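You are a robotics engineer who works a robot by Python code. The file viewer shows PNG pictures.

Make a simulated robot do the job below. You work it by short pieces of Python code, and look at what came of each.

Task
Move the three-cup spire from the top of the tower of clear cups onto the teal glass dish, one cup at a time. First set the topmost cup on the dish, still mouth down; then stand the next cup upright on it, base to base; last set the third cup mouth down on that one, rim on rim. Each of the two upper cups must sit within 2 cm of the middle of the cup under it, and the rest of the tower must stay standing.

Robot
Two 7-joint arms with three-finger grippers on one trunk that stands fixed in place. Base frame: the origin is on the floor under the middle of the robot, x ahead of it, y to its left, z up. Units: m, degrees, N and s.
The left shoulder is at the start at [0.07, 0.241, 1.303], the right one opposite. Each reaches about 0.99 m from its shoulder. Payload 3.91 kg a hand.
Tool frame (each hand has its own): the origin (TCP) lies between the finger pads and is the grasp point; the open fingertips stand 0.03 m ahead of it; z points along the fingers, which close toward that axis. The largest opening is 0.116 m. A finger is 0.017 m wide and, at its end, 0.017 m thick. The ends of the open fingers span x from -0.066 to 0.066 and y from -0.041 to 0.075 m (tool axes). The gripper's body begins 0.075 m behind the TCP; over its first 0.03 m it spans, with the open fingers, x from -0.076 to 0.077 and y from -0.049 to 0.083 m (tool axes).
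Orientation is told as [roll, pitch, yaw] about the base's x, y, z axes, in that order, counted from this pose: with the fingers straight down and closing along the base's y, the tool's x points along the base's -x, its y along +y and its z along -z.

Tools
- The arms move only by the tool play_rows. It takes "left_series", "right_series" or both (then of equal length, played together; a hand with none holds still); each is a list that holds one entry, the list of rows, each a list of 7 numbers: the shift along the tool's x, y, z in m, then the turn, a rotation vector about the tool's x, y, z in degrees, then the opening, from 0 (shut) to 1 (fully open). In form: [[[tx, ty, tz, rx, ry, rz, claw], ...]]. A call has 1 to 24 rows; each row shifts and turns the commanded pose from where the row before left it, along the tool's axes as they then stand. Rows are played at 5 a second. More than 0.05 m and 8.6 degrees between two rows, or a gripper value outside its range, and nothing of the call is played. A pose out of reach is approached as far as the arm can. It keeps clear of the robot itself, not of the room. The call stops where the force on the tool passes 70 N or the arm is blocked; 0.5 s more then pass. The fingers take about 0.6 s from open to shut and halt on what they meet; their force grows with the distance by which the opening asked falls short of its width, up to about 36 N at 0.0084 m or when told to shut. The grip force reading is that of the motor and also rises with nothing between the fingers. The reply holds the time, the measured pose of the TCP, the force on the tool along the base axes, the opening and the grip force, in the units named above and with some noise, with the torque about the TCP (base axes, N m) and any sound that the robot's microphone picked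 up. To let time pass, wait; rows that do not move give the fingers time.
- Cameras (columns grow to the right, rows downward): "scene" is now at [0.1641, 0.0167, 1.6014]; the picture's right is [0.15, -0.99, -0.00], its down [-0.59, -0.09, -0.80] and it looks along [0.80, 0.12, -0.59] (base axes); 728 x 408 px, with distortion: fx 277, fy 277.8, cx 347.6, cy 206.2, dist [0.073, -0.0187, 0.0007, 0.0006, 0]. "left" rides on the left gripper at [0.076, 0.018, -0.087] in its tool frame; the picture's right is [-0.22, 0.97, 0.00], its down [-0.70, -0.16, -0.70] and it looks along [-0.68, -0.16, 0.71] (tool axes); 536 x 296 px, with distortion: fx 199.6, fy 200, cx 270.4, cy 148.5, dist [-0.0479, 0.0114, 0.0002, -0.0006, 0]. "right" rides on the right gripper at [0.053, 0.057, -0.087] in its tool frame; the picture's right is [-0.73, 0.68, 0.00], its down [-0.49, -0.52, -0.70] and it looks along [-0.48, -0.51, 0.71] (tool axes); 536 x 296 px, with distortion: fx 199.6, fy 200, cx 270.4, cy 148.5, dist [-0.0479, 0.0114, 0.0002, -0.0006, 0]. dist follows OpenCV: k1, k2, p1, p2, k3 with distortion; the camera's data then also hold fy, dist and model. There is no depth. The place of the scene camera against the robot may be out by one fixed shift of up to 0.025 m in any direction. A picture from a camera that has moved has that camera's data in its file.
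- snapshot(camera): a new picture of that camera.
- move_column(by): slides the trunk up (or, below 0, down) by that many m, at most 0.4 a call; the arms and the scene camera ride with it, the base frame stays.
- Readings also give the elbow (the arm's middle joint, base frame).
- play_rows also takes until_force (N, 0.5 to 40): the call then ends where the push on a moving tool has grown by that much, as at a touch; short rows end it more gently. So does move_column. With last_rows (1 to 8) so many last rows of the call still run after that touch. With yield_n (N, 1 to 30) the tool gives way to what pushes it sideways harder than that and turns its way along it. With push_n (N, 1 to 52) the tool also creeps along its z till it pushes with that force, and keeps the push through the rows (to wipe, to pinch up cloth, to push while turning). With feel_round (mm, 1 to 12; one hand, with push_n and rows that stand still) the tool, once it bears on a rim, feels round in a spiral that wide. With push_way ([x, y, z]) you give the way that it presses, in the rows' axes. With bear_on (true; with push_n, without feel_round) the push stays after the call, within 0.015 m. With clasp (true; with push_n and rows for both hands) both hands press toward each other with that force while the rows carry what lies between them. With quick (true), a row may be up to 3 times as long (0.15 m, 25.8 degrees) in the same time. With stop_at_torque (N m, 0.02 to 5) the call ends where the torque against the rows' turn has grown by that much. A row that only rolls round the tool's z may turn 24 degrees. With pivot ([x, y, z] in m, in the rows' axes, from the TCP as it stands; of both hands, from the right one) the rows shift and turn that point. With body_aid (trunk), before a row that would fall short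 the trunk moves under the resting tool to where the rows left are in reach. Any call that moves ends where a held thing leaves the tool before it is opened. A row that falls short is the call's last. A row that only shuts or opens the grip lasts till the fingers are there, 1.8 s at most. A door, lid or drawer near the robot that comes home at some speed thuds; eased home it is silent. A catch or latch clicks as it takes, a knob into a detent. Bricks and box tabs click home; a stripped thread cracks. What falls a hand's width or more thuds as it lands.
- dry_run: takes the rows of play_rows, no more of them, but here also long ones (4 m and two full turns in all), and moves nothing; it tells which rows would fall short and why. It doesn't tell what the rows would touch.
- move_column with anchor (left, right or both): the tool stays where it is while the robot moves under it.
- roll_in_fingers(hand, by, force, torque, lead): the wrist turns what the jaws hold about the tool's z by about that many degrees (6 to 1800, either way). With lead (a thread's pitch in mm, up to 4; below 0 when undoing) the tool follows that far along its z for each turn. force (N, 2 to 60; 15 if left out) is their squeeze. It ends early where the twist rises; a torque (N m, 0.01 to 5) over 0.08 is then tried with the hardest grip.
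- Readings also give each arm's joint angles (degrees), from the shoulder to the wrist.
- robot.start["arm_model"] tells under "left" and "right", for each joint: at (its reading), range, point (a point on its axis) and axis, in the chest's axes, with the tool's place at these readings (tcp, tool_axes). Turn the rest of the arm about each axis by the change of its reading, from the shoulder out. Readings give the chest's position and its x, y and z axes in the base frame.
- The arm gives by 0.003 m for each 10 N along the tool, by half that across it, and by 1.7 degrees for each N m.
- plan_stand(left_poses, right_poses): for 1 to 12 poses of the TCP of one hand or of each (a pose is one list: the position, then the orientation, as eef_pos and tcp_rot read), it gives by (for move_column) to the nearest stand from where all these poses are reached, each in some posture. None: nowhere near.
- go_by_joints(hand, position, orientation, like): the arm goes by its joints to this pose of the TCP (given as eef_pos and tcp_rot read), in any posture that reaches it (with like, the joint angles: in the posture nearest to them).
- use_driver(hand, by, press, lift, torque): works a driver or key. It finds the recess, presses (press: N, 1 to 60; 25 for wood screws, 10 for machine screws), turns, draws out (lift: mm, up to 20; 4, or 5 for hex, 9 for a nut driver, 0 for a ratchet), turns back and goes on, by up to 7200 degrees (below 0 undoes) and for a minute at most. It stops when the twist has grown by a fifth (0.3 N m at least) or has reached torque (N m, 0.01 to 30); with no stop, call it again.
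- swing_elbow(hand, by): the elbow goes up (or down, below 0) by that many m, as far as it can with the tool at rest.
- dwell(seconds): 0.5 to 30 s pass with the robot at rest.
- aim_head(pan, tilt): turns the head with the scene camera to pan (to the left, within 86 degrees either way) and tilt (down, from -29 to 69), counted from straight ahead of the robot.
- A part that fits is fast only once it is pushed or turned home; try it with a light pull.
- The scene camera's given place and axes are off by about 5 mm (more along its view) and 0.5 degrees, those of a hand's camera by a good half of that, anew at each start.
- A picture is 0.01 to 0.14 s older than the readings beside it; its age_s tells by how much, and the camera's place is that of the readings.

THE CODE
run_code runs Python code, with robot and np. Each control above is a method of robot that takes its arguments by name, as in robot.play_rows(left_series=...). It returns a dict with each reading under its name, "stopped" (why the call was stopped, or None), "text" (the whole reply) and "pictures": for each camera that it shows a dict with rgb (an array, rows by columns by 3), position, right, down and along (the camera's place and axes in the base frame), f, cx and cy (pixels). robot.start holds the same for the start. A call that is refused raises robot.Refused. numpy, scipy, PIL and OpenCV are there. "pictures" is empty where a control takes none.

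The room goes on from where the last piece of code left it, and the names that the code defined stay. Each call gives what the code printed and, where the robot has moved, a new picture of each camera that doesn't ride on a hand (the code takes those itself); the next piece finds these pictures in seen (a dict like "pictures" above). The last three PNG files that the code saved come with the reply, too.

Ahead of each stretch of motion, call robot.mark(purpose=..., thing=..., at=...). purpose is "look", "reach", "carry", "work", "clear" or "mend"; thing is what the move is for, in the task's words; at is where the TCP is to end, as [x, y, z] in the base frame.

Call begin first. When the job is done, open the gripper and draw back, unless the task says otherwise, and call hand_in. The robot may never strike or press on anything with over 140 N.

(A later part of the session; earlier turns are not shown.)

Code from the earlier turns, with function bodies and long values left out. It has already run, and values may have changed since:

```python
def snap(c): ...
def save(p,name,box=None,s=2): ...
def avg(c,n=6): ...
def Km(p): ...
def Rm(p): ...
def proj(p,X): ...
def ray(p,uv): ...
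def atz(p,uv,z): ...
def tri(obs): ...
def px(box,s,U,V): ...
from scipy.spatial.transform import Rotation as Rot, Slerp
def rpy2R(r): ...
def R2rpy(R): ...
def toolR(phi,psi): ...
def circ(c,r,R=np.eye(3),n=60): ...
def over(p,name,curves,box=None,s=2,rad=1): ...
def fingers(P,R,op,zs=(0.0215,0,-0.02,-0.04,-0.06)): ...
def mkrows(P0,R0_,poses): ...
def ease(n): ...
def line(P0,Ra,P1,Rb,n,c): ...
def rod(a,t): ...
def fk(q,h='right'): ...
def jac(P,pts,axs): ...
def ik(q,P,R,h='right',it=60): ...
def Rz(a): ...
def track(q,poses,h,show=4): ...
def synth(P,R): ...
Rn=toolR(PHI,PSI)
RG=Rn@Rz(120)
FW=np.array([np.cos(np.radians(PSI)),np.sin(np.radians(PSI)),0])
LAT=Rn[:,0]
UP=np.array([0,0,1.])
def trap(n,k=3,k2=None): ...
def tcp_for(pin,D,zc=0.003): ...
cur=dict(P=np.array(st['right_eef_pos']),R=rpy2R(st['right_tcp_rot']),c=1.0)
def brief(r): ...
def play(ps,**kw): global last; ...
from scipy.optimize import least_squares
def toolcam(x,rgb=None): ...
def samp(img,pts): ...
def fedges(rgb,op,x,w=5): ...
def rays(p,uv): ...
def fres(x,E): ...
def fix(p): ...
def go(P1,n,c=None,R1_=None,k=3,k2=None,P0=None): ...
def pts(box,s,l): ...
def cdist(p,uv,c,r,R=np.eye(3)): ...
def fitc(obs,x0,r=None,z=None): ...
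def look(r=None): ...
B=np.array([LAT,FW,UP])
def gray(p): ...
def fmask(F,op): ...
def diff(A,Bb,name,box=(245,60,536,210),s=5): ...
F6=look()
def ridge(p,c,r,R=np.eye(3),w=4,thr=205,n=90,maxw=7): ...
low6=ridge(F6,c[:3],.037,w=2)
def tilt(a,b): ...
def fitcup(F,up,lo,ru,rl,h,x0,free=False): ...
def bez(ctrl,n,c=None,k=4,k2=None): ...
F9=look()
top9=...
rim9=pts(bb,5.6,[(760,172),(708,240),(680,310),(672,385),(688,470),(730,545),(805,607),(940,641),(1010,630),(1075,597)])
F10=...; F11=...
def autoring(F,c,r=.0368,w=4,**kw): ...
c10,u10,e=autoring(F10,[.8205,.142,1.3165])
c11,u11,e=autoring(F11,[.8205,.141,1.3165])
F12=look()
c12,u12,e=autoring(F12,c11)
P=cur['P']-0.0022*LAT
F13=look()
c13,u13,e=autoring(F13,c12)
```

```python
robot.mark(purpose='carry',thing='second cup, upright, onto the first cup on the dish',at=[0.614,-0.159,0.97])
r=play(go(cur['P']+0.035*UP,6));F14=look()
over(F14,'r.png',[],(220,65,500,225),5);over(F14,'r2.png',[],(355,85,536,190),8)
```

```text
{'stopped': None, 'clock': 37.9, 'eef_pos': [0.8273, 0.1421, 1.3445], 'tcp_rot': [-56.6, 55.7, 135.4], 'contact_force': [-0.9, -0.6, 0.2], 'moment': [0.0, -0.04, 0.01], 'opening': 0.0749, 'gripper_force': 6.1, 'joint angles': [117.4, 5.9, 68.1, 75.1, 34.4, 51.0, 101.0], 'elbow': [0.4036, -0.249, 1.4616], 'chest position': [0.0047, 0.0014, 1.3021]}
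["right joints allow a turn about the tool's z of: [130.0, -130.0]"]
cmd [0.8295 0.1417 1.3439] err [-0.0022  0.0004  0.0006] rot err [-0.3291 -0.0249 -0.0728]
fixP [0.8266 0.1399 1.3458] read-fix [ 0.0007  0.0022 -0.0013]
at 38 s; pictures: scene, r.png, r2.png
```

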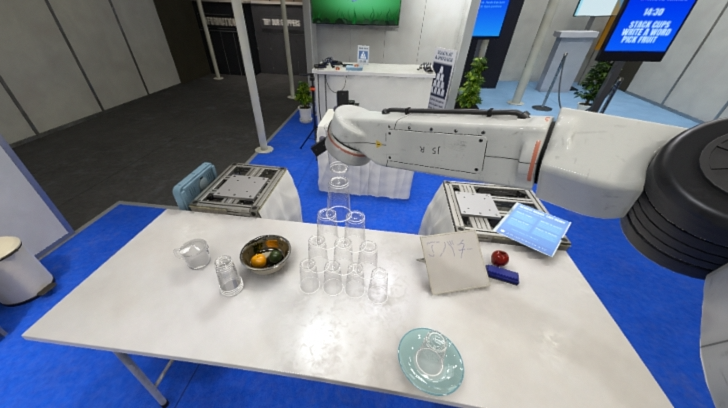

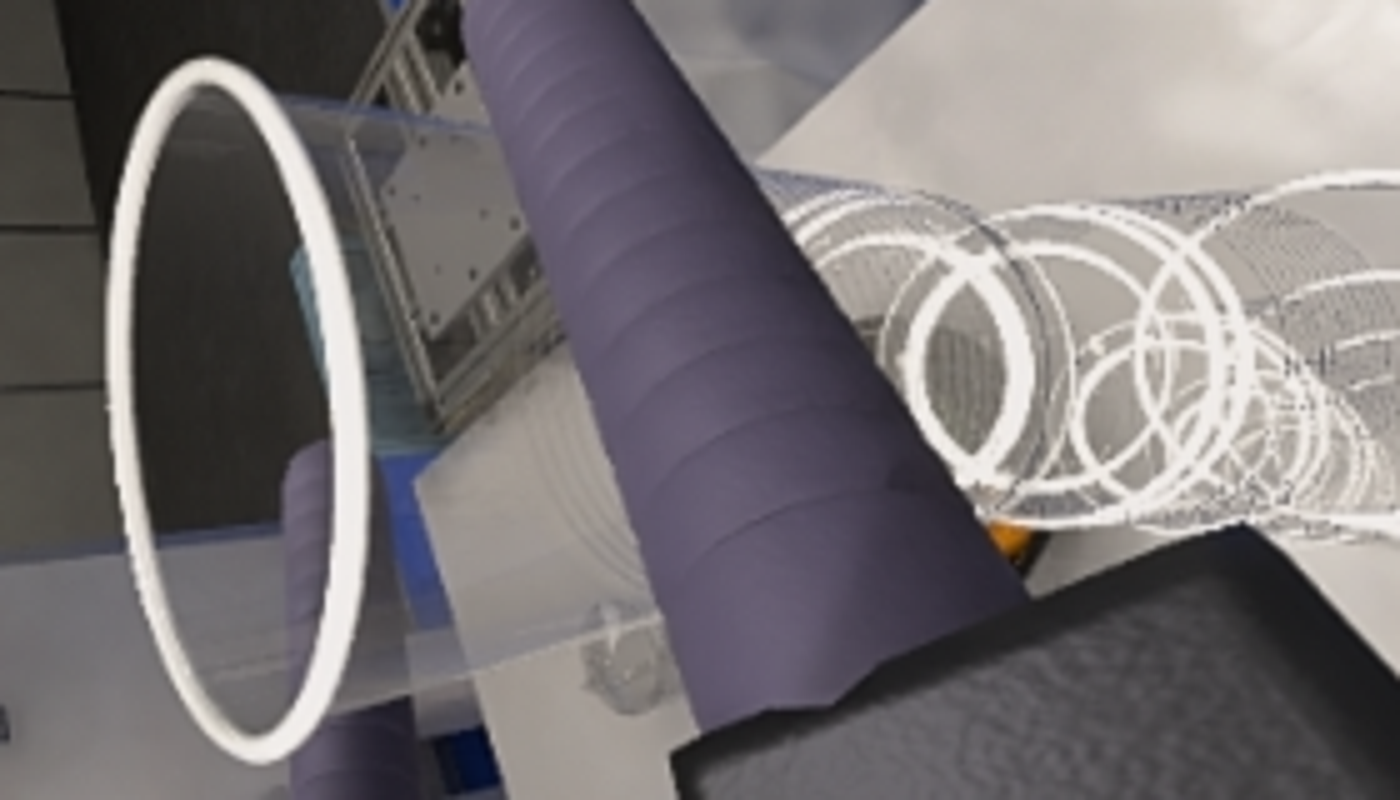

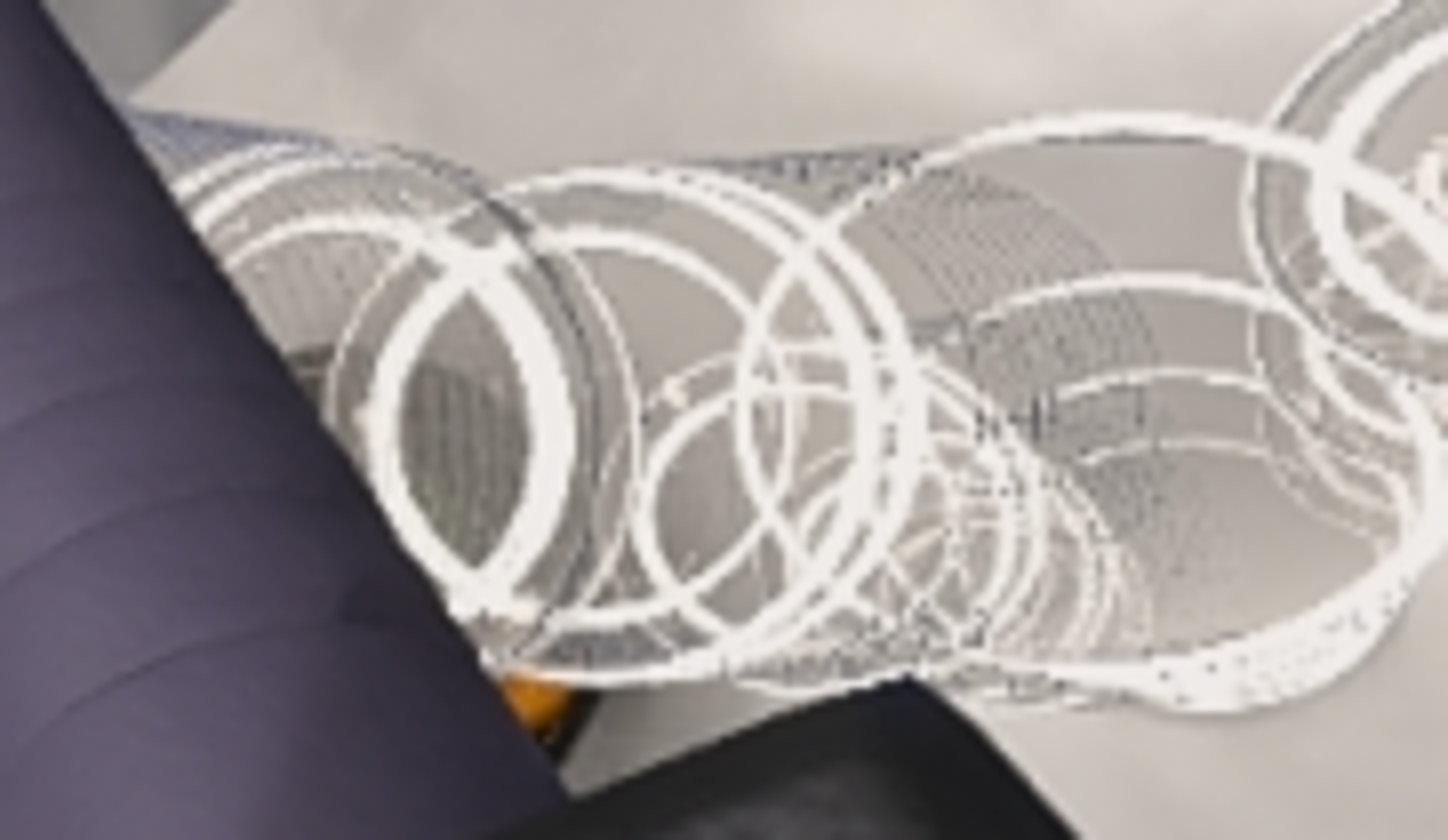

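```python
c14,u14,e=autoring(F14,F14['P']+c13-F13['P'],maxw=9)
base14=pts((355,85),8,[(190,222),(250,175),(350,152),(440,172),(540,235),(605,320),(638,420),(630,520),(595,605),(550,655)])
top14=pts((355,85),8,[(328,420),(345,325),(410,240),(510,185),(620,168),(730,192),(820,265),(870,360),(878,460),(850,560),(790,630),(700,675),(600,685)])
print(fitcup(F14,u14,base14,.0368,.0277,.1135,c14-.1135*UP));print(fitcup(F14,u14,base14,.0368,.0277,.1135,c14-.1135*UP,True))
def ringtilt(F,uv,c,r):
    s=least_squares(lambda x:cdist(F,uv,x[:3],r,tilt(x[3],x[4])),[*c,0,0],loss='soft_l1',f_scale=.5,x_scale=[1e-3]*3+[1,1]);return s.x,np.std(s.fun).round(2),B@(s.x[:3]-F['P'])
for F,u,c in ((F10,u10,c10),(F11,u11,c11),(F12,u12,c12),(F13,u13,c13),(F14,u14,c14)):print(ringtilt(F,u,c,.0368))
print('cup3',fitc([(F14,top14)],[.82,.14,1.2,.0277],.0277))
```

```text
(array([ 0.8234,  0.1393,  1.2394, -0.2439, -0.8701]), 0.17, array([ 0.0004, -0.0032, -0.1064]), array([ 0.0021, -0.0037,  0.0071]))
(array([ 0.8235,  0.1391,  1.2385, -0.2955, -0.9606,  0.1144,  0.0268]), 0.13, array([ 0.0001, -0.0031, -0.1073]), array([ 0.002 , -0.0037,  0.0071]))
(array([ 0.82  ,  0.1404,  1.3172,  0.2954, -0.1172]), np.float64(0.09), array([-0.0003,  0.0997, -0.029 ]))
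(array([ 0.8206,  0.1393,  1.3179,  0.385 , -0.0969]), np.float64(0.11), array([ 0.0003,  0.0247, -0.0051]))
(array([ 0.8206,  0.1409,  1.3167,  0.4611, -0.057 ]), np.float64(0.12), array([-0.0019, -0.0051,  0.0068]))
(array([ 0.8201,  0.1436,  1.3183, -0.4526, -1.0293]), np.float64(0.13), array([ 0.002 , -0.0037,  0.0071]))
(array([ 0.8224,  0.1407,  1.3529, -0.4134, -1.0902]), np.float64(0.14), array([ 0.002 , -0.0037,  0.0071]))
cup3 (array([0.8207, 0.1392, 1.2037, 0.0277]), 0.44)
at 38 s; pictures: none, as the robot has not moved
```

```python
def withrot(ps,R1_):
    sl=Slerp([0,1],Rot.from_matrix([cur['R'],R1_]));return [(P,sl(min(s,1)).as_matrix(),c) for (P,R,c),s in zip(ps,trap(len(ps)))]
A=np.array([0.6182,-0.1616,0.995]);RG2=tilt(0.6,0.95)@RG
ps=withrot(bez([cur['P']+[-0.14,-0.16,0.01],[A[0],A[1],1.28],A],21,k=4,k2=6),RG2)
d=robot.dry_run(right_series=[mkrows(cur['P'],cur['R'],ps+[(A-0.04*UP,RG2,.638)])]);print(d['text'])
if 'every row' in d['text']:
    r=play(ps);F15=look();diff(F14,F15,'d2.png',(220,65,500,225));over(F15,'r2.png',[circ([.6094,-.1605,.8583],.0277)],(355,85,536,190),8,1.5)
```

```text
len 0.593 max step 0.0371
every row is in reach
{'stopped': None, 'clock': 43.0, 'eef_pos': [0.6139, -0.1626, 0.9964], 'tcp_rot': [-57.0, 54.3, 135.3], 'contact_force': [0.7, 0.1, 0.2], 'moment': [0.04, -0.01, -0.02], 'opening': 0.0749, 'gripper_force': 6.1, 'joint angles': [91.4, 55.3, 49.2, 124.7, -41.4, 63.6, 130.6], 'elbow': [0.3018, -0.5317, 1.2894], 'chest position': [0.0037, -0.0007, 1.3035]}
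["right joints allow a turn about the tool's z of: [100.0, -240.0]"]
cmd [ 0.6182 -0.1616  0.995 ] err [-0.0043 -0.001   0.0014] rot err [ 0.0857 -0.0426  0.1562]
fixP [ 0.6139 -0.1628  0.9975] read-fix [-0.      0.0002 -0.0011]
at 43 s; pictures: scene, d2.png, r2.png
```

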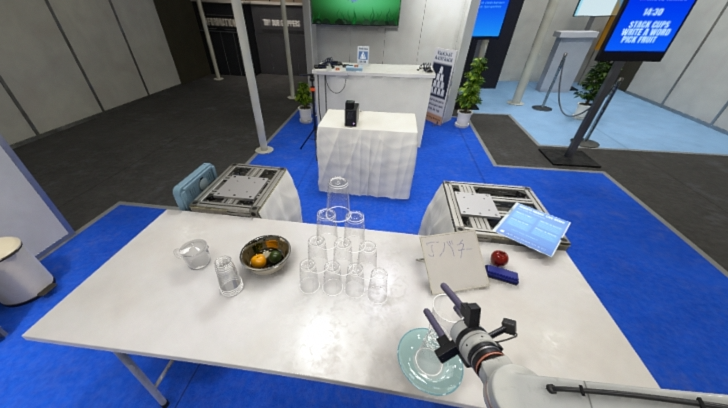

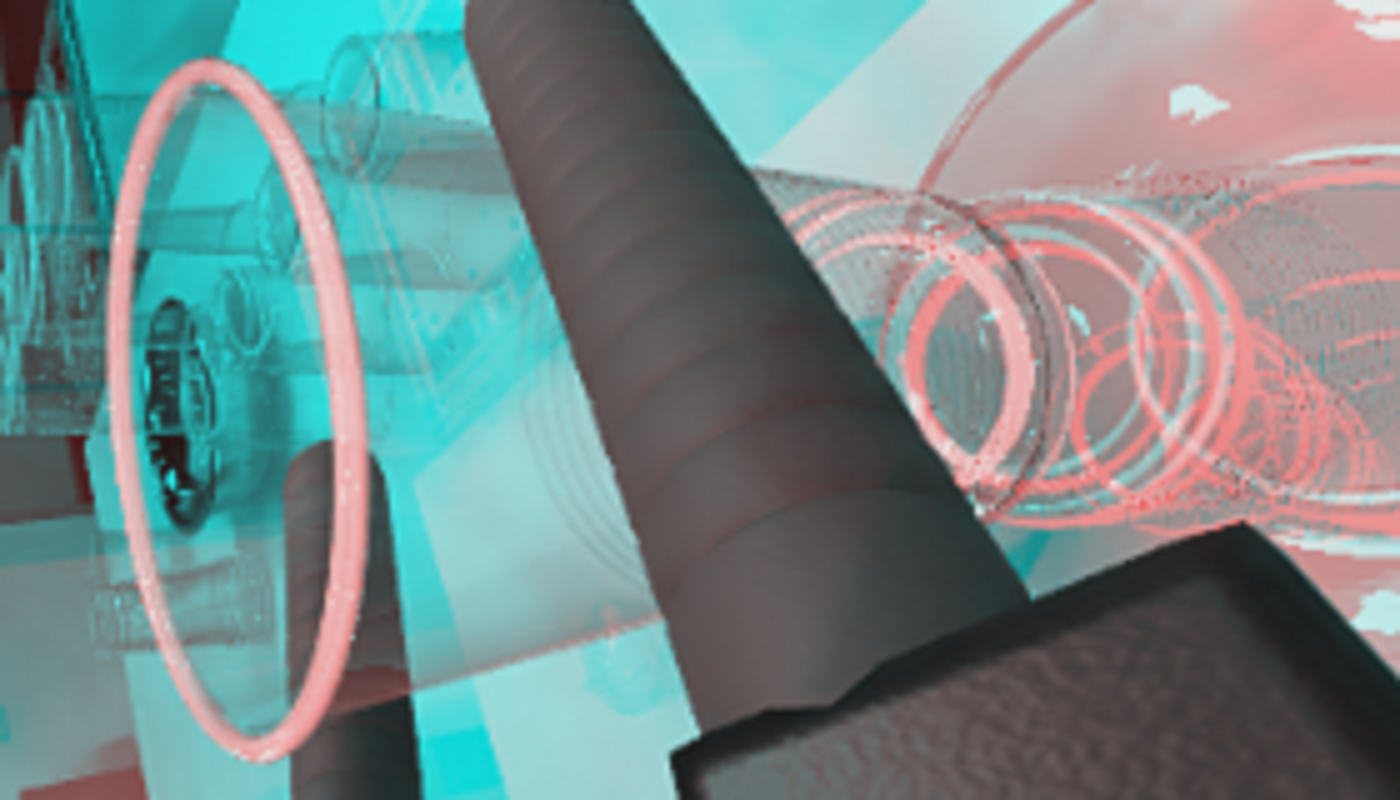

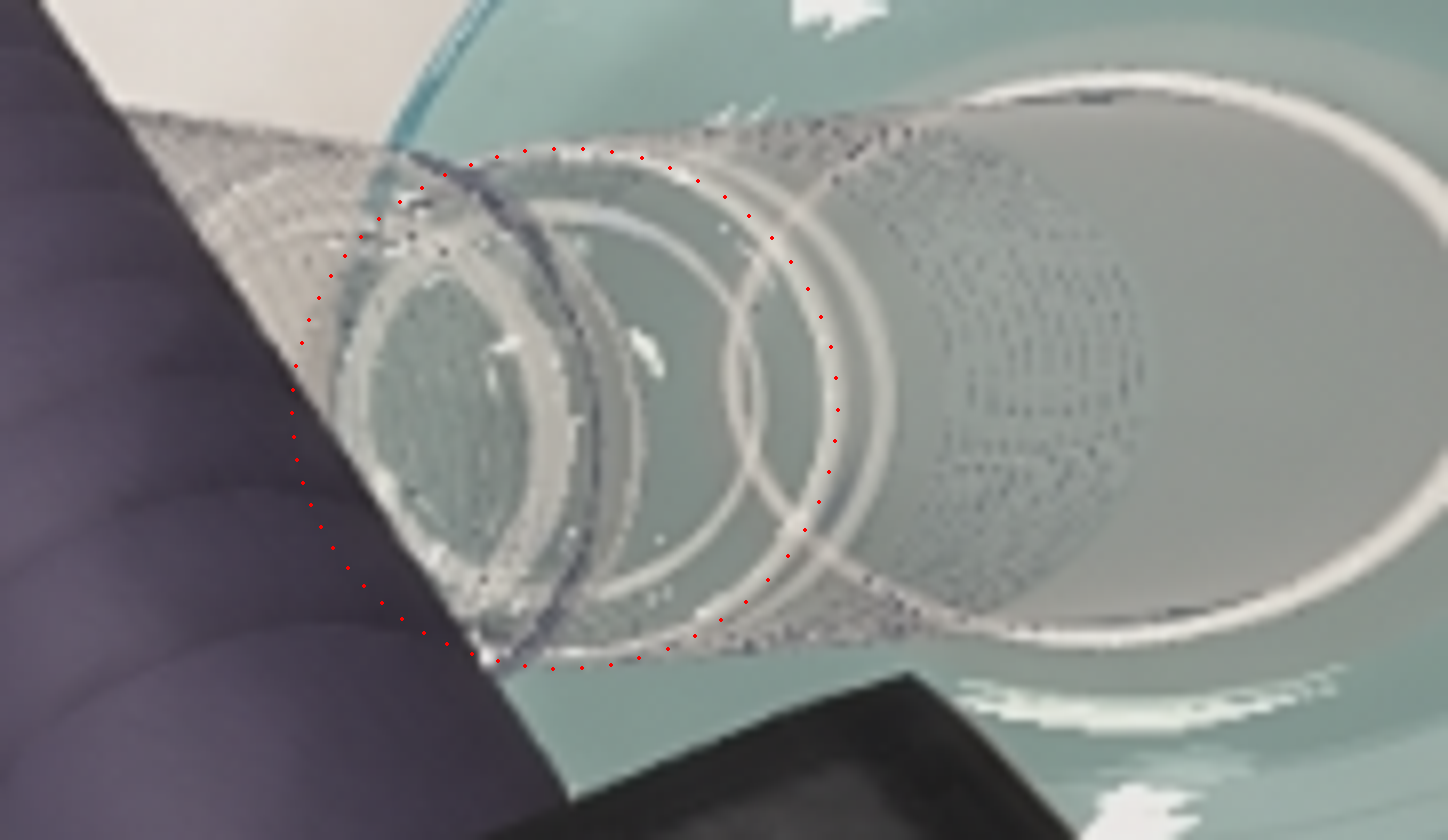

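```python
b8=(355,85)
top15=pts(b8,8,[(490,157),(570,142),(660,158),(745,208),(810,290),(840,400),(820,500),(765,578),(690,632),(590,660),(530,658)])
rim15=pts(b8,8,[(735,370),(748,290),(800,205),(1000,92),(1120,78),(1250,95),(1350,140),(1430,205),(1430,492),(1350,560),(1250,610),(1110,638),(1020,632),(820,548),(760,475)])
print('lower top',fitc([(F15,top15)],[.61,-.16,.86,.0277],z=.8583),'rim',fitc([(F15,rim15)],[.61,-.16,.74,.0368],z=.7448))
x,e,o1,o2=fitcup(F15,u14,base14,.0368,.0277,.1135,F15['P']-.107*UP);print('held',x,o1,o2)
```

```text
lower top (array([ 0.6097, -0.1611,  0.8583,  0.0274]), 0.19) rim (array([ 0.6096, -0.1616,  0.7448,  0.0372]), 0.34)
held [ 0.6094 -0.1617  0.8911  0.1755  0.2005] [ 0.0024 -0.004  -0.1063] [ 0.002  -0.0036  0.0072]
at 43 s; pictures: none, as the robot has not moved
```

```python
import re
def touch(dist=0.014,n=14):
    ps=go(cur['P']-dist*UP,n,k=.5);r=play(ps,until_force=1.5)
    if r['stopped']:
        m=re.search(r'row (\d+)',r['stopped']);k=int(m.group(1)) if m else n;cur['P']=ps[k-1][0]+0.001*UP
    return r
r=play(go(cur['P']+[0.0003,0.0005,-0.024],5,k=2))
r=touch();F16=look();diff(F15,F16,'d2.png',(220,65,500,225));over(F16,'r2.png',[],(355,85,536,190),8,1.5)
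```

```text
{'stopped': None, 'clock': 44.4, 'eef_pos': [0.6142, -0.1611, 0.9718], 'tcp_rot': [-57.0, 54.3, 135.3], 'contact_force': [-0.2, -0.1, 0.3], 'moment': [0.02, 0.0, -0.01], 'opening': 0.0749, 'gripper_force': 6.5, 'joint angles': [88.3, 53.8, 49.2, 122.0, -44.7, 64.4, 132.7], 'elbow': [0.3089, -0.5258, 1.2773], 'chest position': [0.0036, -0.0007, 1.3035]}
["right joints allow a turn about the tool's z of: [100.0, -250.0]"]
cmd [ 0.6185 -0.1611  0.971 ] err [-0.0043  0.      0.0008] rot err [ 0.0857 -0.0426  0.1562]
{'stopped': "stopped in row 9 (right hand): the force on the tool changed by as much as was asked; the commanded pose now lies on the row's line, as far along as the tool got", 'clock': 46.6, 'eef_pos': [0.6145, -0.162, 0.9661], 'tcp_rot': [-57.0, 54.4, 135.4], 'contact_force': [0.1, 0.5, -0.4], 'moment': [-0.04, -0.01, 0.05], 'opening': 0.0749, 'gripper_force': 6.0, 'joint angles': [87.6, 53.4, 49.1, 121.5, -45.4, 64.5, 133.1], 'elbow': [0.3091, -0.5265, 1.2753], 'chest position': [0.0037, -0.0007, 1.3035]}
["right joints allow a turn about the tool's z of: [100.0, -250.0]", "stopped in row 9 (right hand): the force on the tool changed by as much as was asked; the commanded pose now lies on the row's line, as far along as the tool got"]
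cmd [ 0.6185 -0.1611  0.957 ] err [-0.004  -0.0009  0.0091] rot err [ 0.0153 -0.1136  0.2562]
fixP [ 0.6136 -0.162   0.9665] read-fix [ 0.0009 -0.     -0.0004]
at 47 s; pictures: scene, d2.png, r2.png
```

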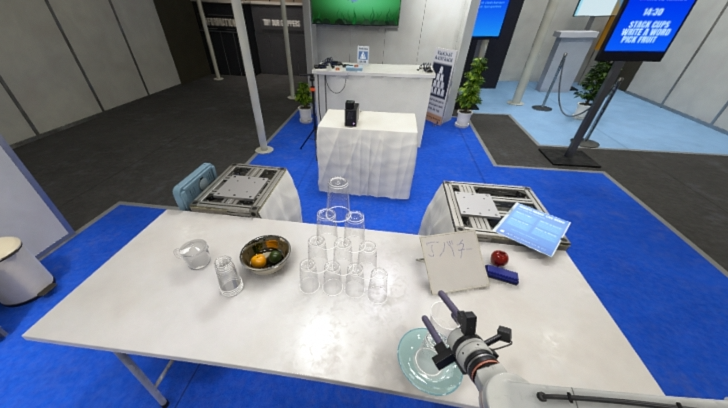

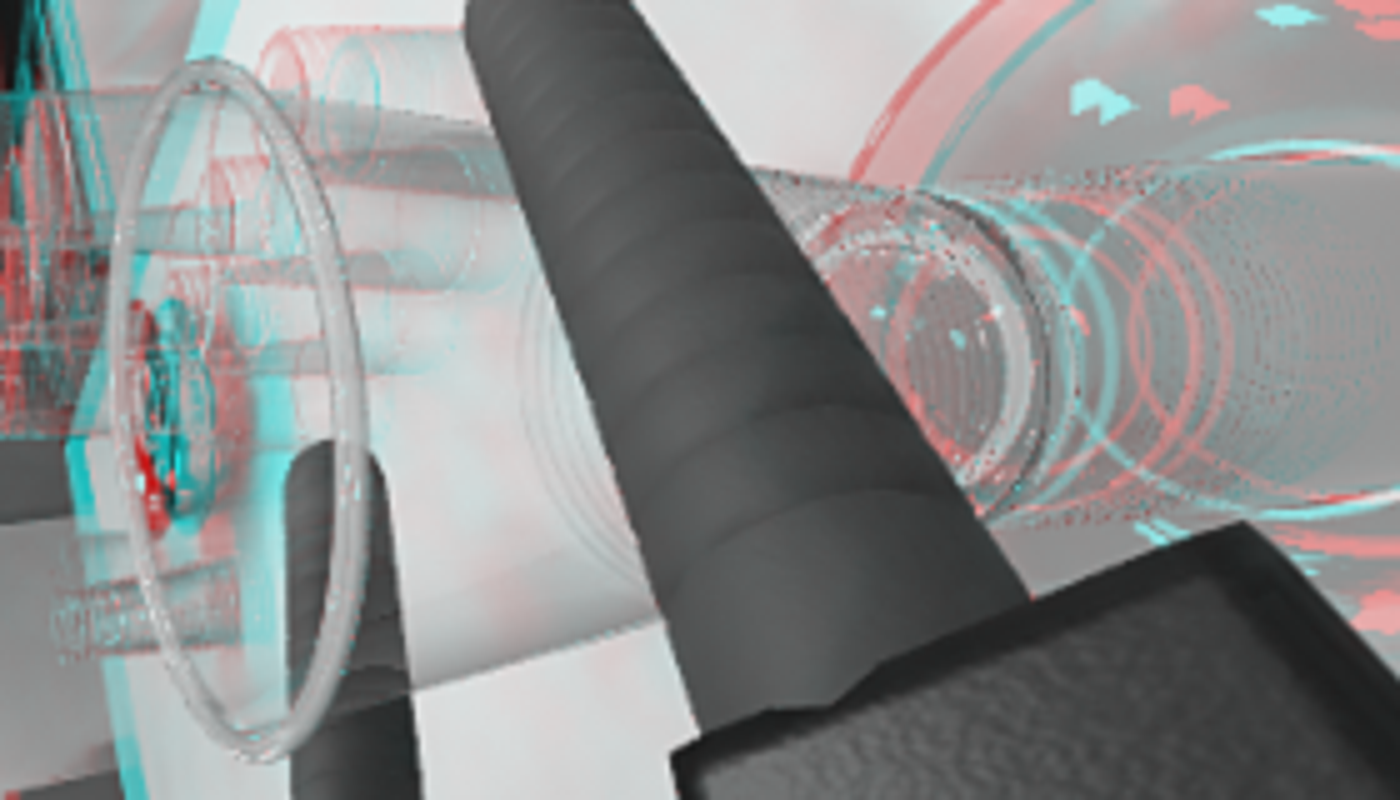

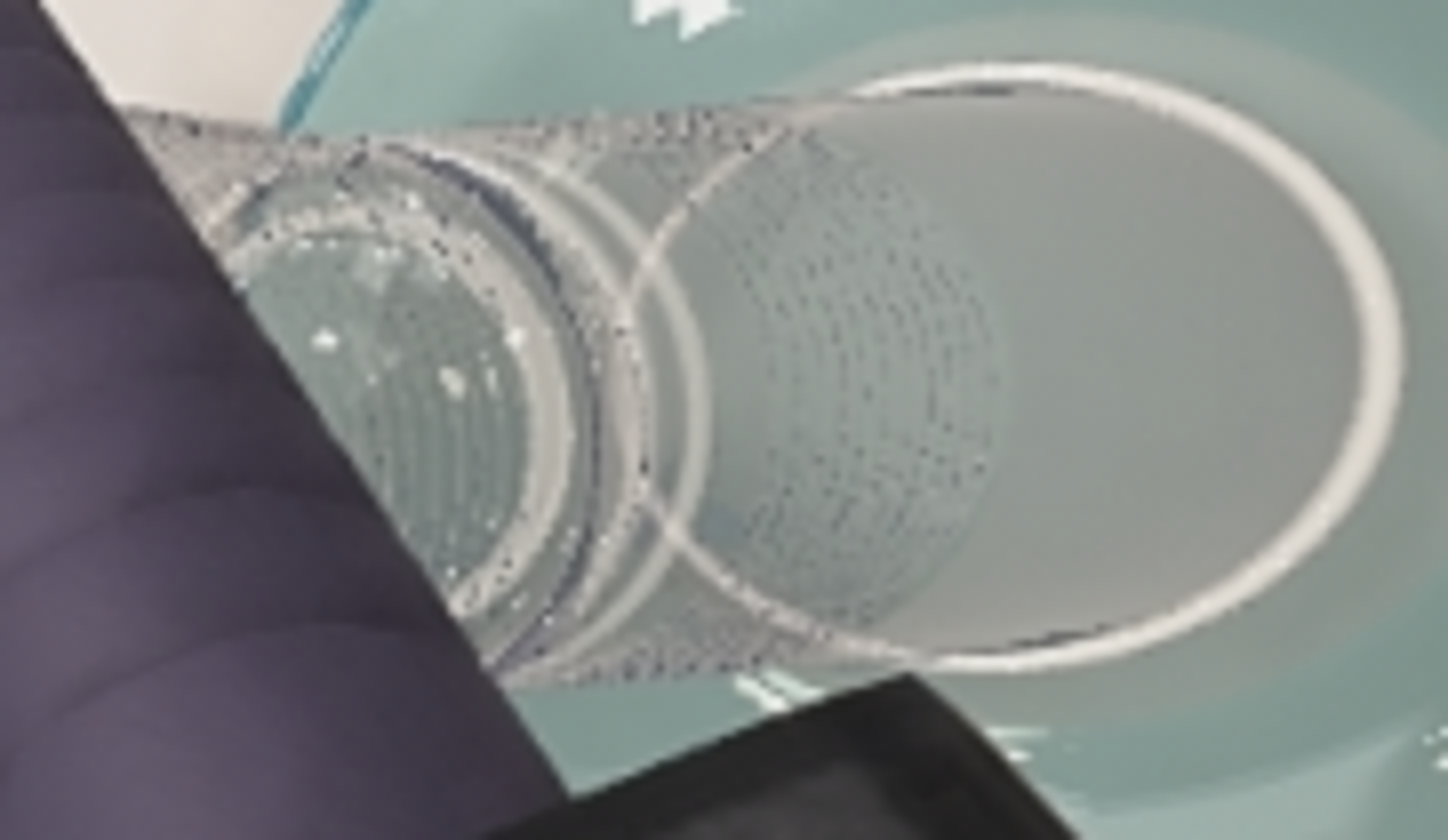

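```python
cur['P']=np.array([0.6185,-0.1611,0.9655]);P=cur['P']
robot.mark(purpose='clear',thing='second cup on the dish stack',at=(P-0.06*Rn[:,2]+0.08*UP).tolist())
r=play([(P,RG2,c) for c in (0.668,0.698,0.74,0.85,1.0)])
F17=look();diff(F16,F17,'d2.png',(220,65,500,225));over(F17,'r.png',[],(220,65,500,225),5)
```

```text
{'stopped': None, 'clock': 48.2, 'eef_pos': [0.6144, -0.1617, 0.9666], 'tcp_rot': [-56.8, 54.0, 135.5], 'contact_force': [-0.7, 0.6, 0.0], 'mean force': [0.13, 0.11, -0.06], 'moment': [-0.04, 0.03, 0.01], 'opening': 0.1161, 'gripper_force': 0.1, 'joint angles': [87.8, 53.5, 49.2, 121.6, -45.0, 64.3, 133.2], 'elbow': [0.3091, -0.5265, 1.2753], 'chest position': [0.0037, -0.0007, 1.3035]}
["right joints allow a turn about the tool's z of: [100.0, -250.0]"]
cmd [ 0.6185 -0.1611  0.9655] err [-0.0041 -0.0006  0.0011] rot err [0.2133 0.2531 0.1938]
fixP [ 0.6134 -0.1617  0.9669] read-fix [ 0.001  -0.     -0.0003]
at 48 s; pictures: scene, d2.png, r.png
```

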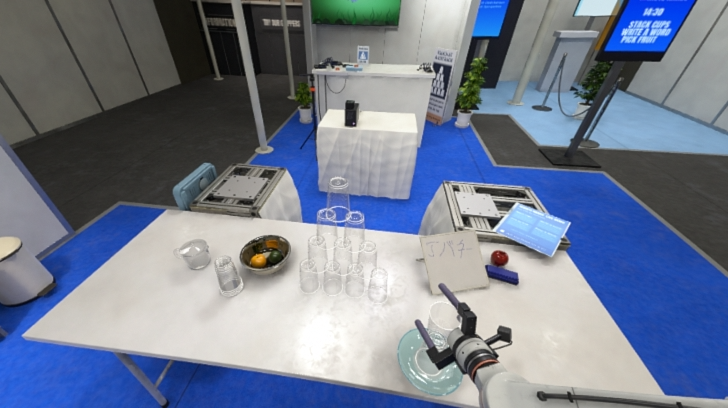

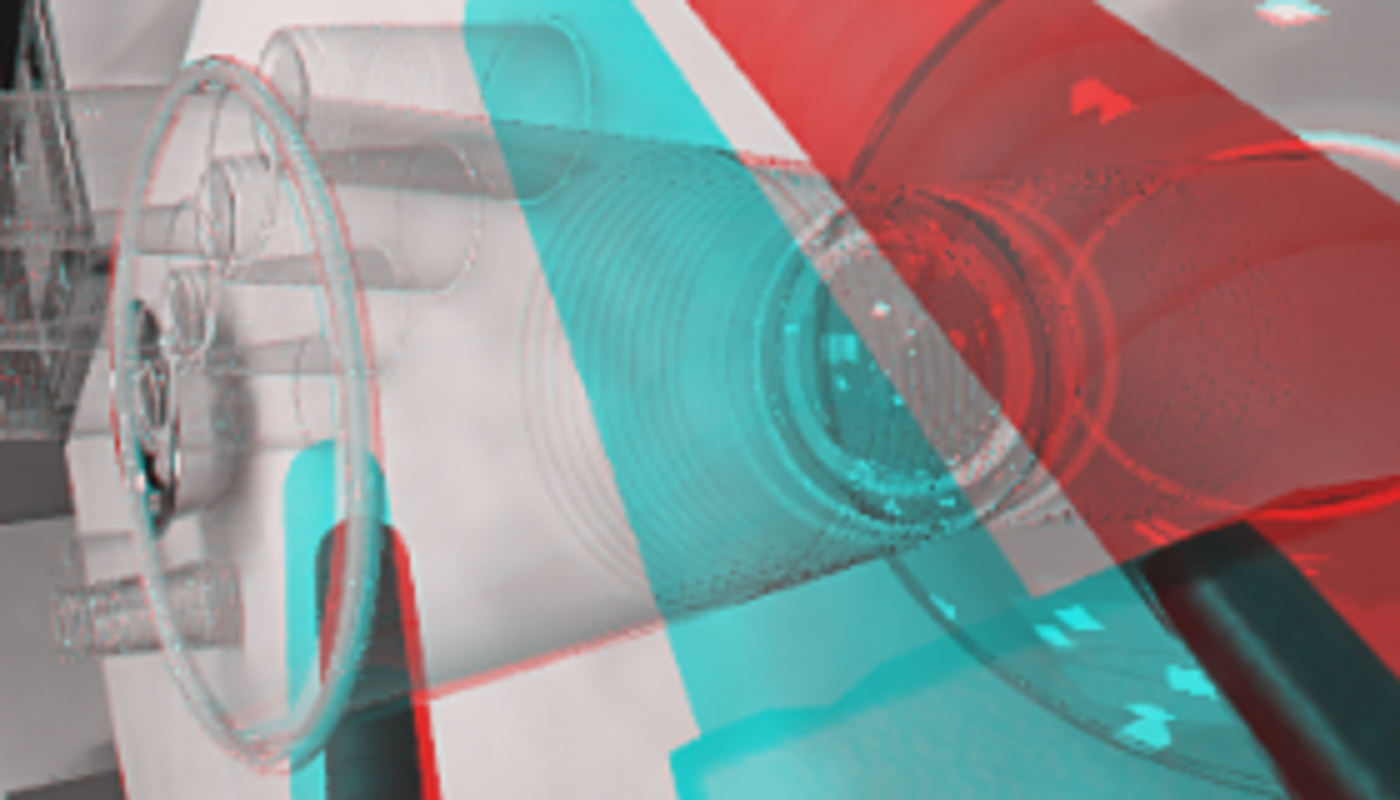

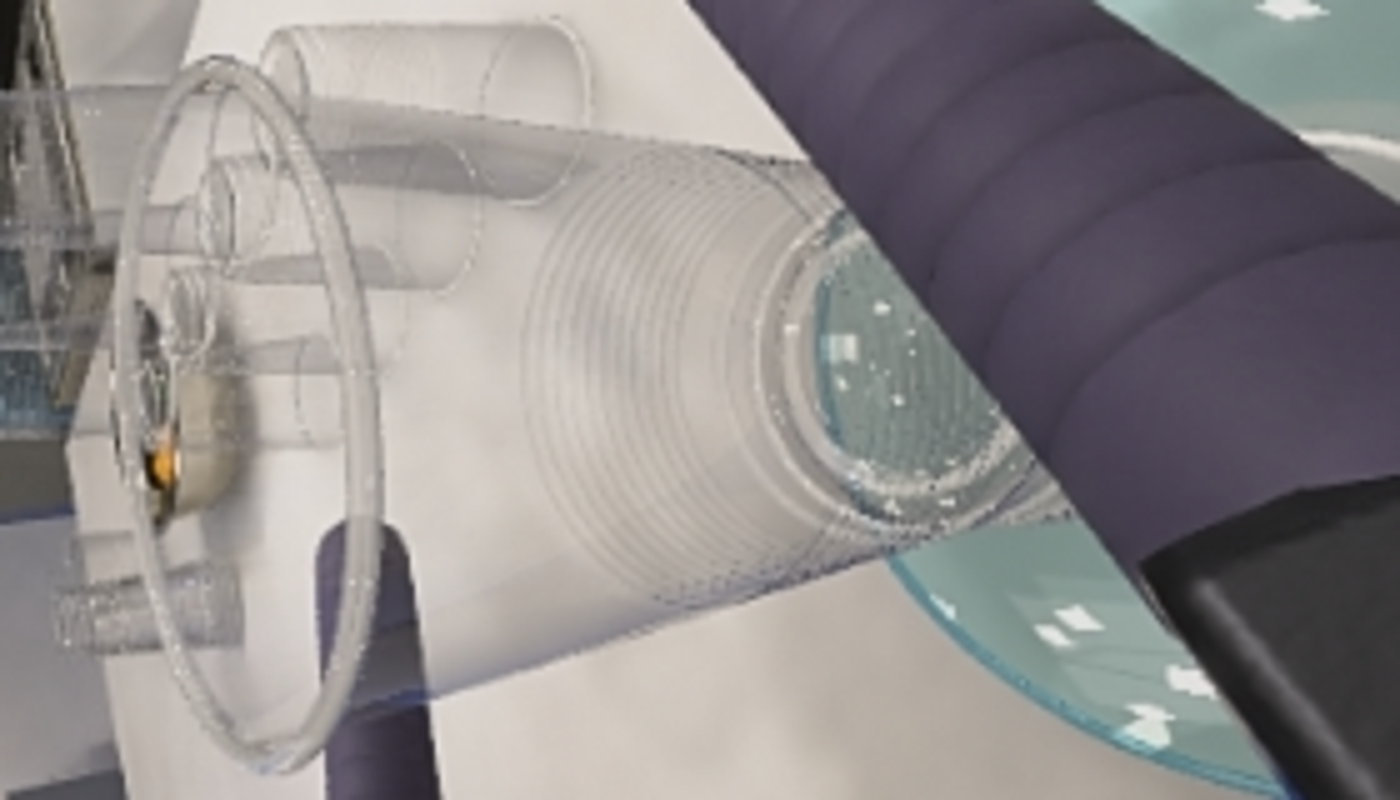

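```python
rim17=pts((220,65),5,[(215,70),(168,112),(135,220),(125,350),(135,490),(160,620),(205,715),(275,757),(330,700),(358,600),(366,470),(352,320),(318,190),(270,103)])
print('cup2 rim on dish',ringtilt(F17,rim17,[.61,-.161,.974],.0368))
G3=np.array([0.8295,0.1405,1.2005]);W=G3-0.11*Rn[:,2]
robot.mark(purpose='reach',thing='third cup of the spire',at=G3.tolist())
ps=bez([cur['P']+0.13*UP-0.03*FW,cur['P']+0.27*UP-0.04*FW,W-0.11*Rn[:,2],W],20,k=5,k2=3)
ps=withrot(ps,RG)
print([ (B@(p[0]-cur['P'])).round(4) for p in ps[:7]])
d=robot.dry_run(right_series=[mkrows(cur['P'],cur['R'],ps+[(G3,RG,1)])]);print(d['text'])
if 'every row' in d['text']:
    r=play(ps);F18=look()
    if np.linalg.norm(F18['P']-W)<0.008:
        r=play(go(G3-0.03*Rn[:,2],7));F19=look()
        over(F19,'r.png',[circ([.8207,.1403,1.2025],.0277)],(245,50,465,190),6,1.5)
```

```text
cup2 rim on dish (array([ 0.6083, -0.1622,  0.9737,  0.3774,  0.5997]), np.float64(0.28), array([ 0.001 , -0.0051,  0.0068]))
len 0.506 max step 0.0316
[array([ 0.    , -0.0007,  0.0031]), array([ 0.    , -0.0028,  0.0123]), array([ 0.0001, -0.006 ,  0.0278]), array([ 0.0007, -0.01  ,  0.0496]), array([ 0.0027, -0.0139,  0.0777]), array([ 0.0073, -0.0163,  0.1088]), array([ 0.0152, -0.0161,  0.1394])]
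every row is in reach
{'stopped': None, 'clock': 52.7, 'eef_pos': [0.7252, 0.1119, 1.2376], 'tcp_rot': [-56.8, 55.4, 135.3], 'contact_force': [0.1, 0.2, 0.3], 'moment': [-0.01, 0.01, 0.01], 'opening': 0.1161, 'gripper_force': 0.0, 'joint angles': [110.8, 15.7, 68.7, 101.5, 8.9, 69.1, 111.8], 'elbow': [0.4148, -0.3121, 1.424], 'chest position': [0.0039, 0.0022, 1.3024]}
["right joints allow a turn about the tool's z of: [140.0, -130.0]"]
cmd [0.7295 0.1099 1.2345] err [-0.0043  0.002   0.0031] rot err [-0.0378  0.109  -0.0075]
fixP [0.7254 0.1105 1.2375] read-fix [-0.0002  0.0014  0.0001]
{'stopped': None, 'clock': 55.2, 'eef_pos': [0.798, 0.1312, 1.2108], 'tcp_rot': [-56.8, 55.4, 135.3], 'contact_force': [0.1, -0.7, -0.4], 'moment': [0.01, 0.0, 0.0], 'opening': 0.1161, 'gripper_force': 0.0, 'joint angles': [104.2, 10.2, 69.6, 85.3, 10.4, 59.4, 110.4], 'elbow': [0.4284, -0.2785, 1.3832], 'chest position': [0.0041, 0.0024, 1.3024]}
["right joints allow a turn about the tool's z of: [130.0, -130.0]"]
cmd [0.8022 0.1322 1.2098] err [-0.0042 -0.001   0.001 ] rot err [-0.0378  0.109  -0.0075]
fixP [0.7979 0.1313 1.2121] read-fix [ 0.0001 -0.0001 -0.0013]
at 55 s; pictures: scene, r.png
```

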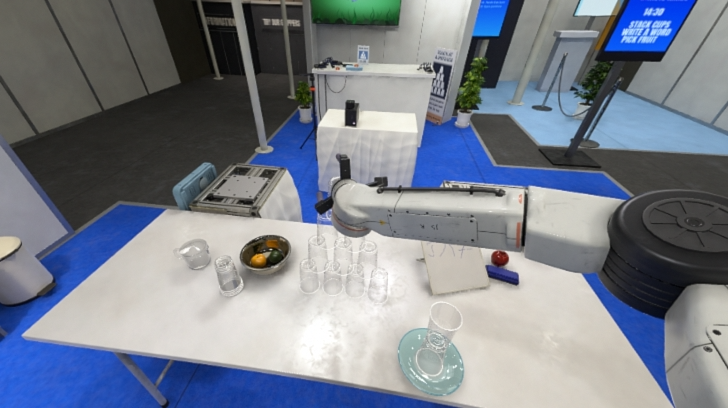

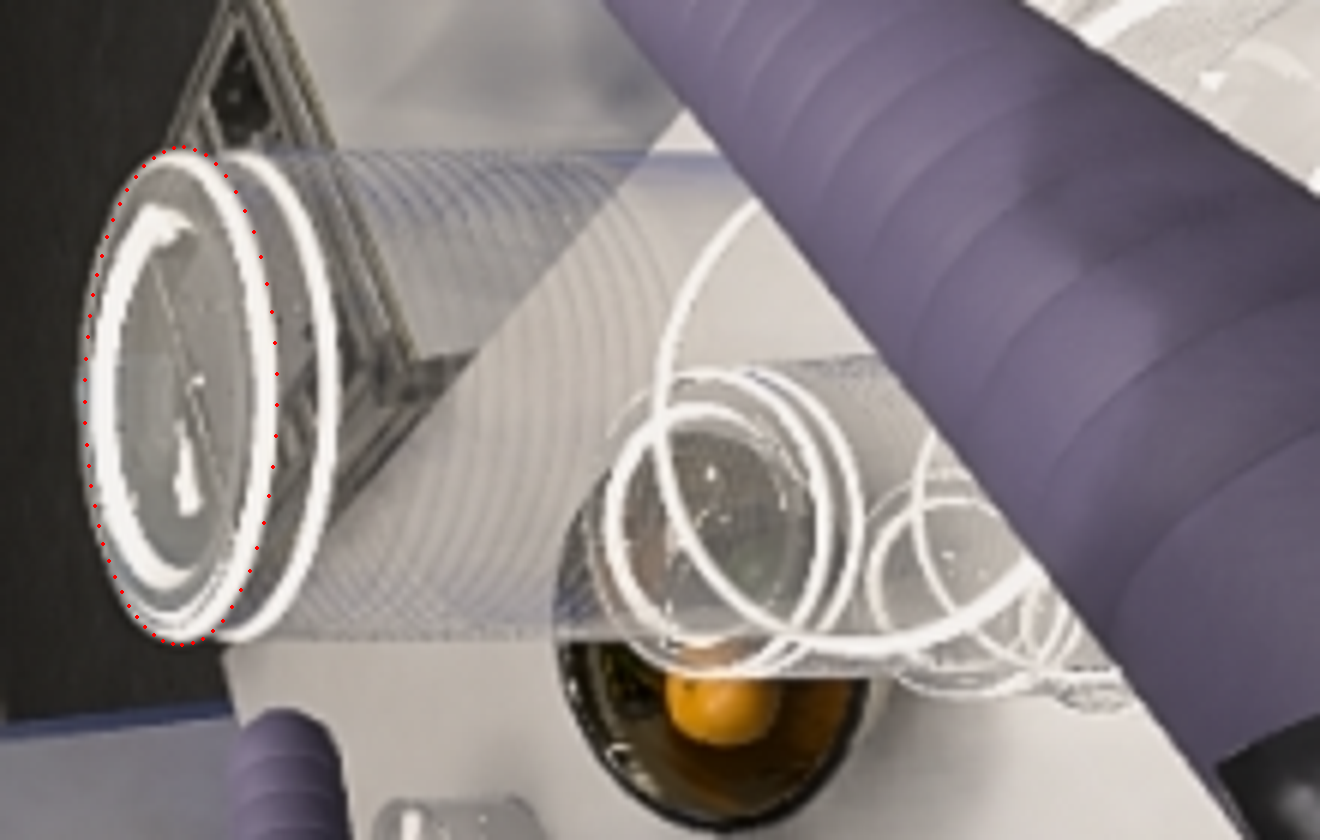

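```python
top19=pts((245,50),6,[(178,147),(128,185),(93,280),(78,400),(89,520),(123,610),(175,643),(225,610),(260,530),(276,410),(267,290),(234,190)])
c,e=fitc([(F19,top19)],[.82,.14,1.2,.0277],.0277);c19=c[:3];print(c,e,B@(c19-F19['P']))
dl=tcp_for(c19-0.0235*UP,.058)-F19['P']-0.0026*LAT;print(B@dl)
r=play(go(cur['P']+dl,5,c=0.71,k=2));F20=look()
over(F20,'r.png',[],(245,70,485,210),5.6);diff(F6,F20,'d2.png')
```

```text
[0.8204 0.1398 1.2031 0.0277] 0.43 [ 0.0016  0.024  -0.009 ]
[-0.001   0.0279 -0.011 ]
{'stopped': None, 'clock': 57.1, 'eef_pos': [0.826, 0.1393, 1.1998], 'tcp_rot': [-56.8, 55.3, 135.2], 'contact_force': [0.0, 0.0, -0.1], 'moment': [-0.02, 0.0, -0.02], 'opening': 0.0816, 'gripper_force': 0.2, 'joint angles': [101.5, 7.4, 70.1, 78.0, 11.3, 55.4, 109.8], 'elbow': [0.4386, -0.2613, 1.3656], 'chest position': [0.0043, 0.0027, 1.3024]}
["right joints allow a turn about the tool's z of: [130.0, -130.0]"]
cmd [0.8292 0.1393 1.1988] err [-0.0032 -0.      0.001 ] rot err [ 0.0327  0.1801 -0.1074]
fixP [0.8245 0.139  1.2004] read-fix [ 0.0015  0.0003 -0.0006]
at 57 s; pictures: scene, r.png, d2.png
```

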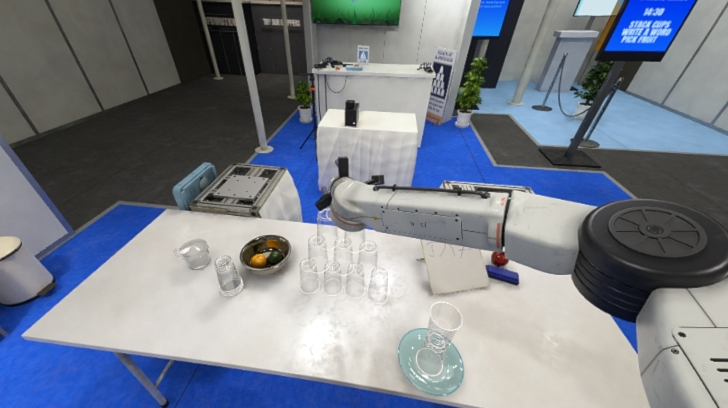

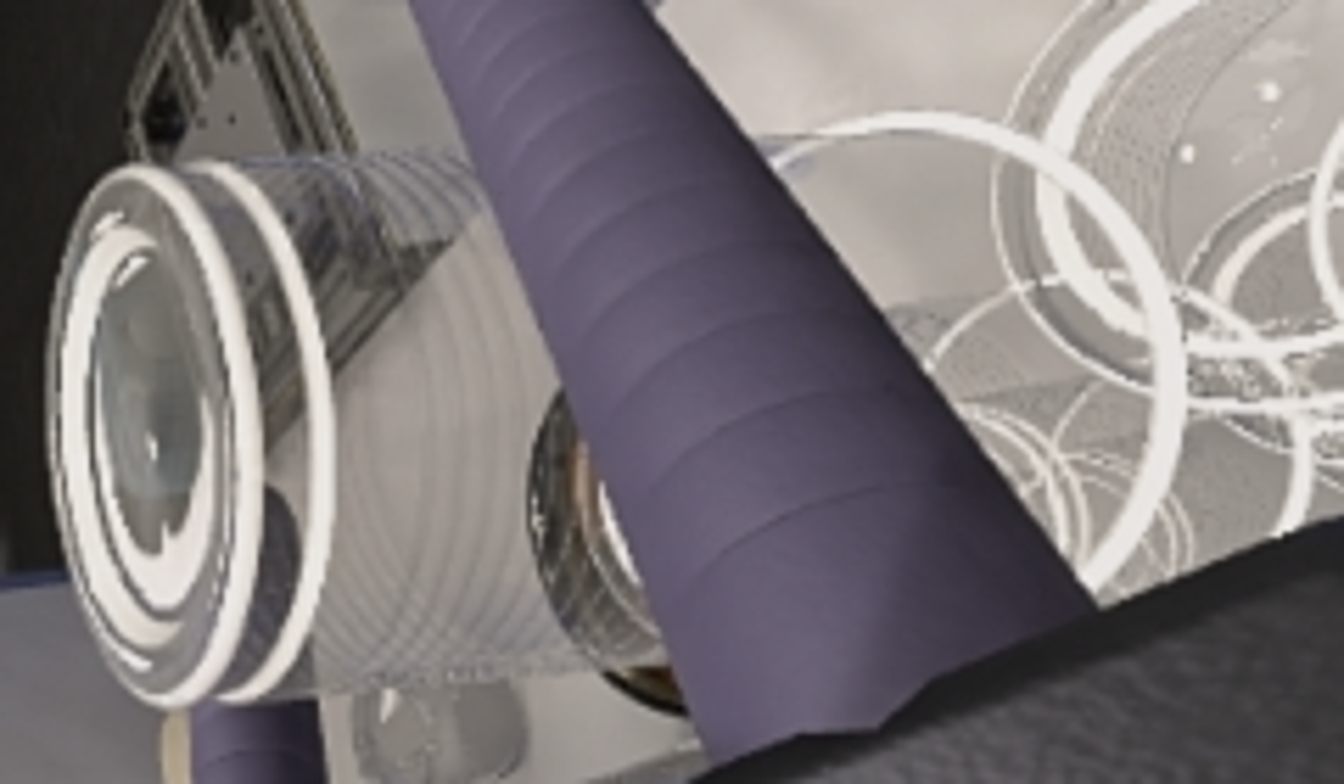

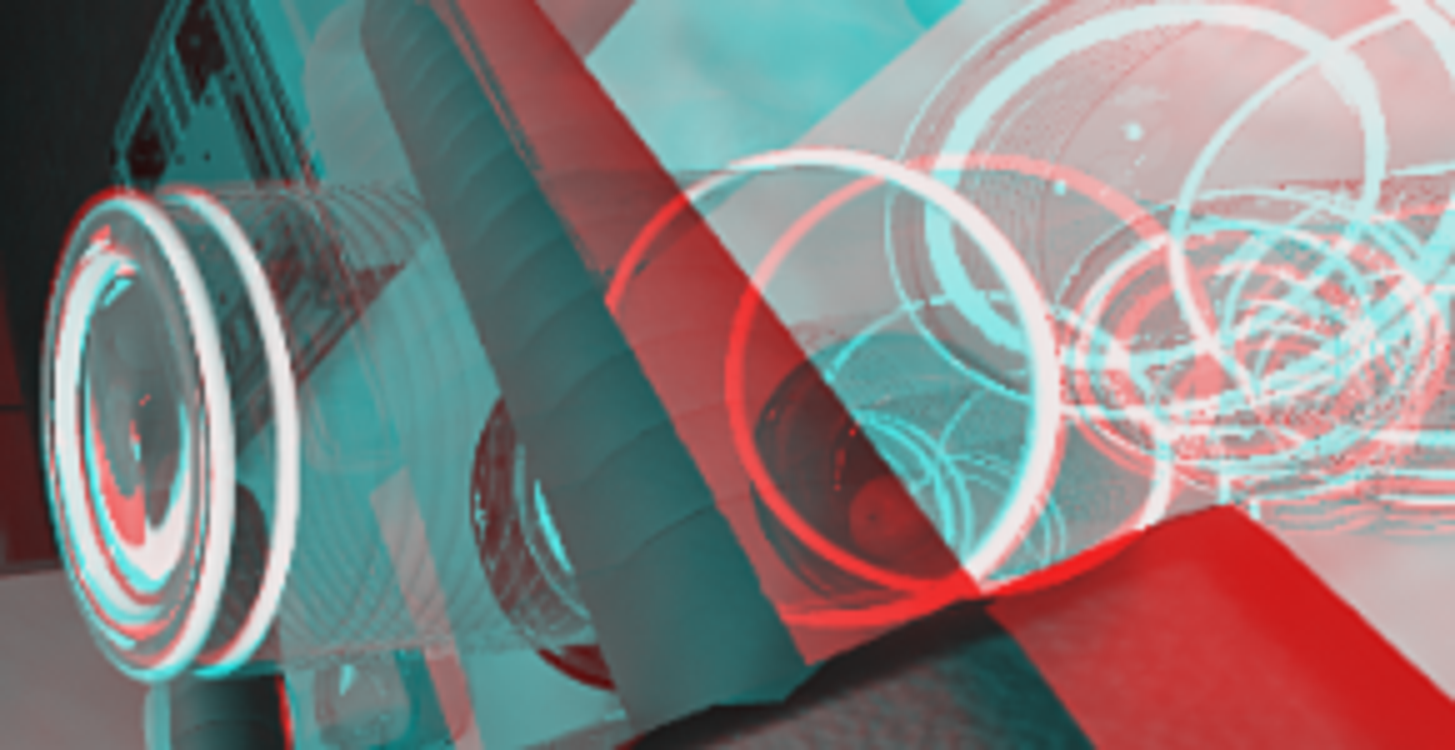

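```python
P=cur['P']
r=play([(P,RG,c) for c in (0.675,0.64,0.61,0.58,0.55,0.55)])
if 3<r['right_gripper_force']<15:
    robot.mark(purpose='carry',thing='third cup, mouth down, onto the second cup',at=[0.614,-0.162,1.087])
    r=play(go(cur['P']+0.04*UP,6))
F21=look();over(F21,'r.png',[],(245,70,485,210),5.6);diff(F6,F21,'d2.png')
```

```text
{'stopped': None, 'clock': 58.9, 'eef_pos': [0.8263, 0.1398, 1.2], 'tcp_rot': [-56.7, 55.4, 135.3], 'contact_force': [0.2, -0.6, -0.1], 'mean force': [0.1, 0.32, 0.05], 'moment': [-0.02, -0.01, 0.0], 'opening': 0.0653, 'gripper_force': 5.7, 'joint angles': [101.5, 7.3, 70.0, 77.9, 11.3, 55.4, 109.7], 'elbow': [0.4363, -0.2589, 1.368], 'chest position': [0.0042, 0.0026, 1.3024]}
["right joints allow a turn about the tool's z of: [130.0, -130.0]"]
cmd [0.8292 0.1393 1.1988] err [-0.0029  0.0005  0.0012] rot err [-0.0781  0.149  -0.0899]
{'stopped': None, 'clock': 60.4, 'eef_pos': [0.8251, 0.1395, 1.2405], 'tcp_rot': [-56.7, 55.4, 135.3], 'contact_force': [-0.2, 0.0, 0.3], 'moment': [0.0, -0.01, 0.0], 'opening': 0.0653, 'gripper_force': 6.0, 'joint angles': [104.8, 7.8, 71.4, 78.2, 16.3, 55.5, 106.0], 'elbow': [0.4314, -0.2605, 1.3868], 'chest position': [0.0042, 0.0026, 1.3024]}
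["right joints allow a turn about the tool's z of: [130.0, -130.0]"]
cmd [0.8292 0.1393 1.2388] err [-0.0041  0.0002  0.0017] rot err [-0.0781  0.149  -0.0899]
fixP [0.8245 0.1392 1.2419] read-fix [ 0.0006  0.0003 -0.0014]
at 60 s; pictures: scene, r.png, d2.png
```

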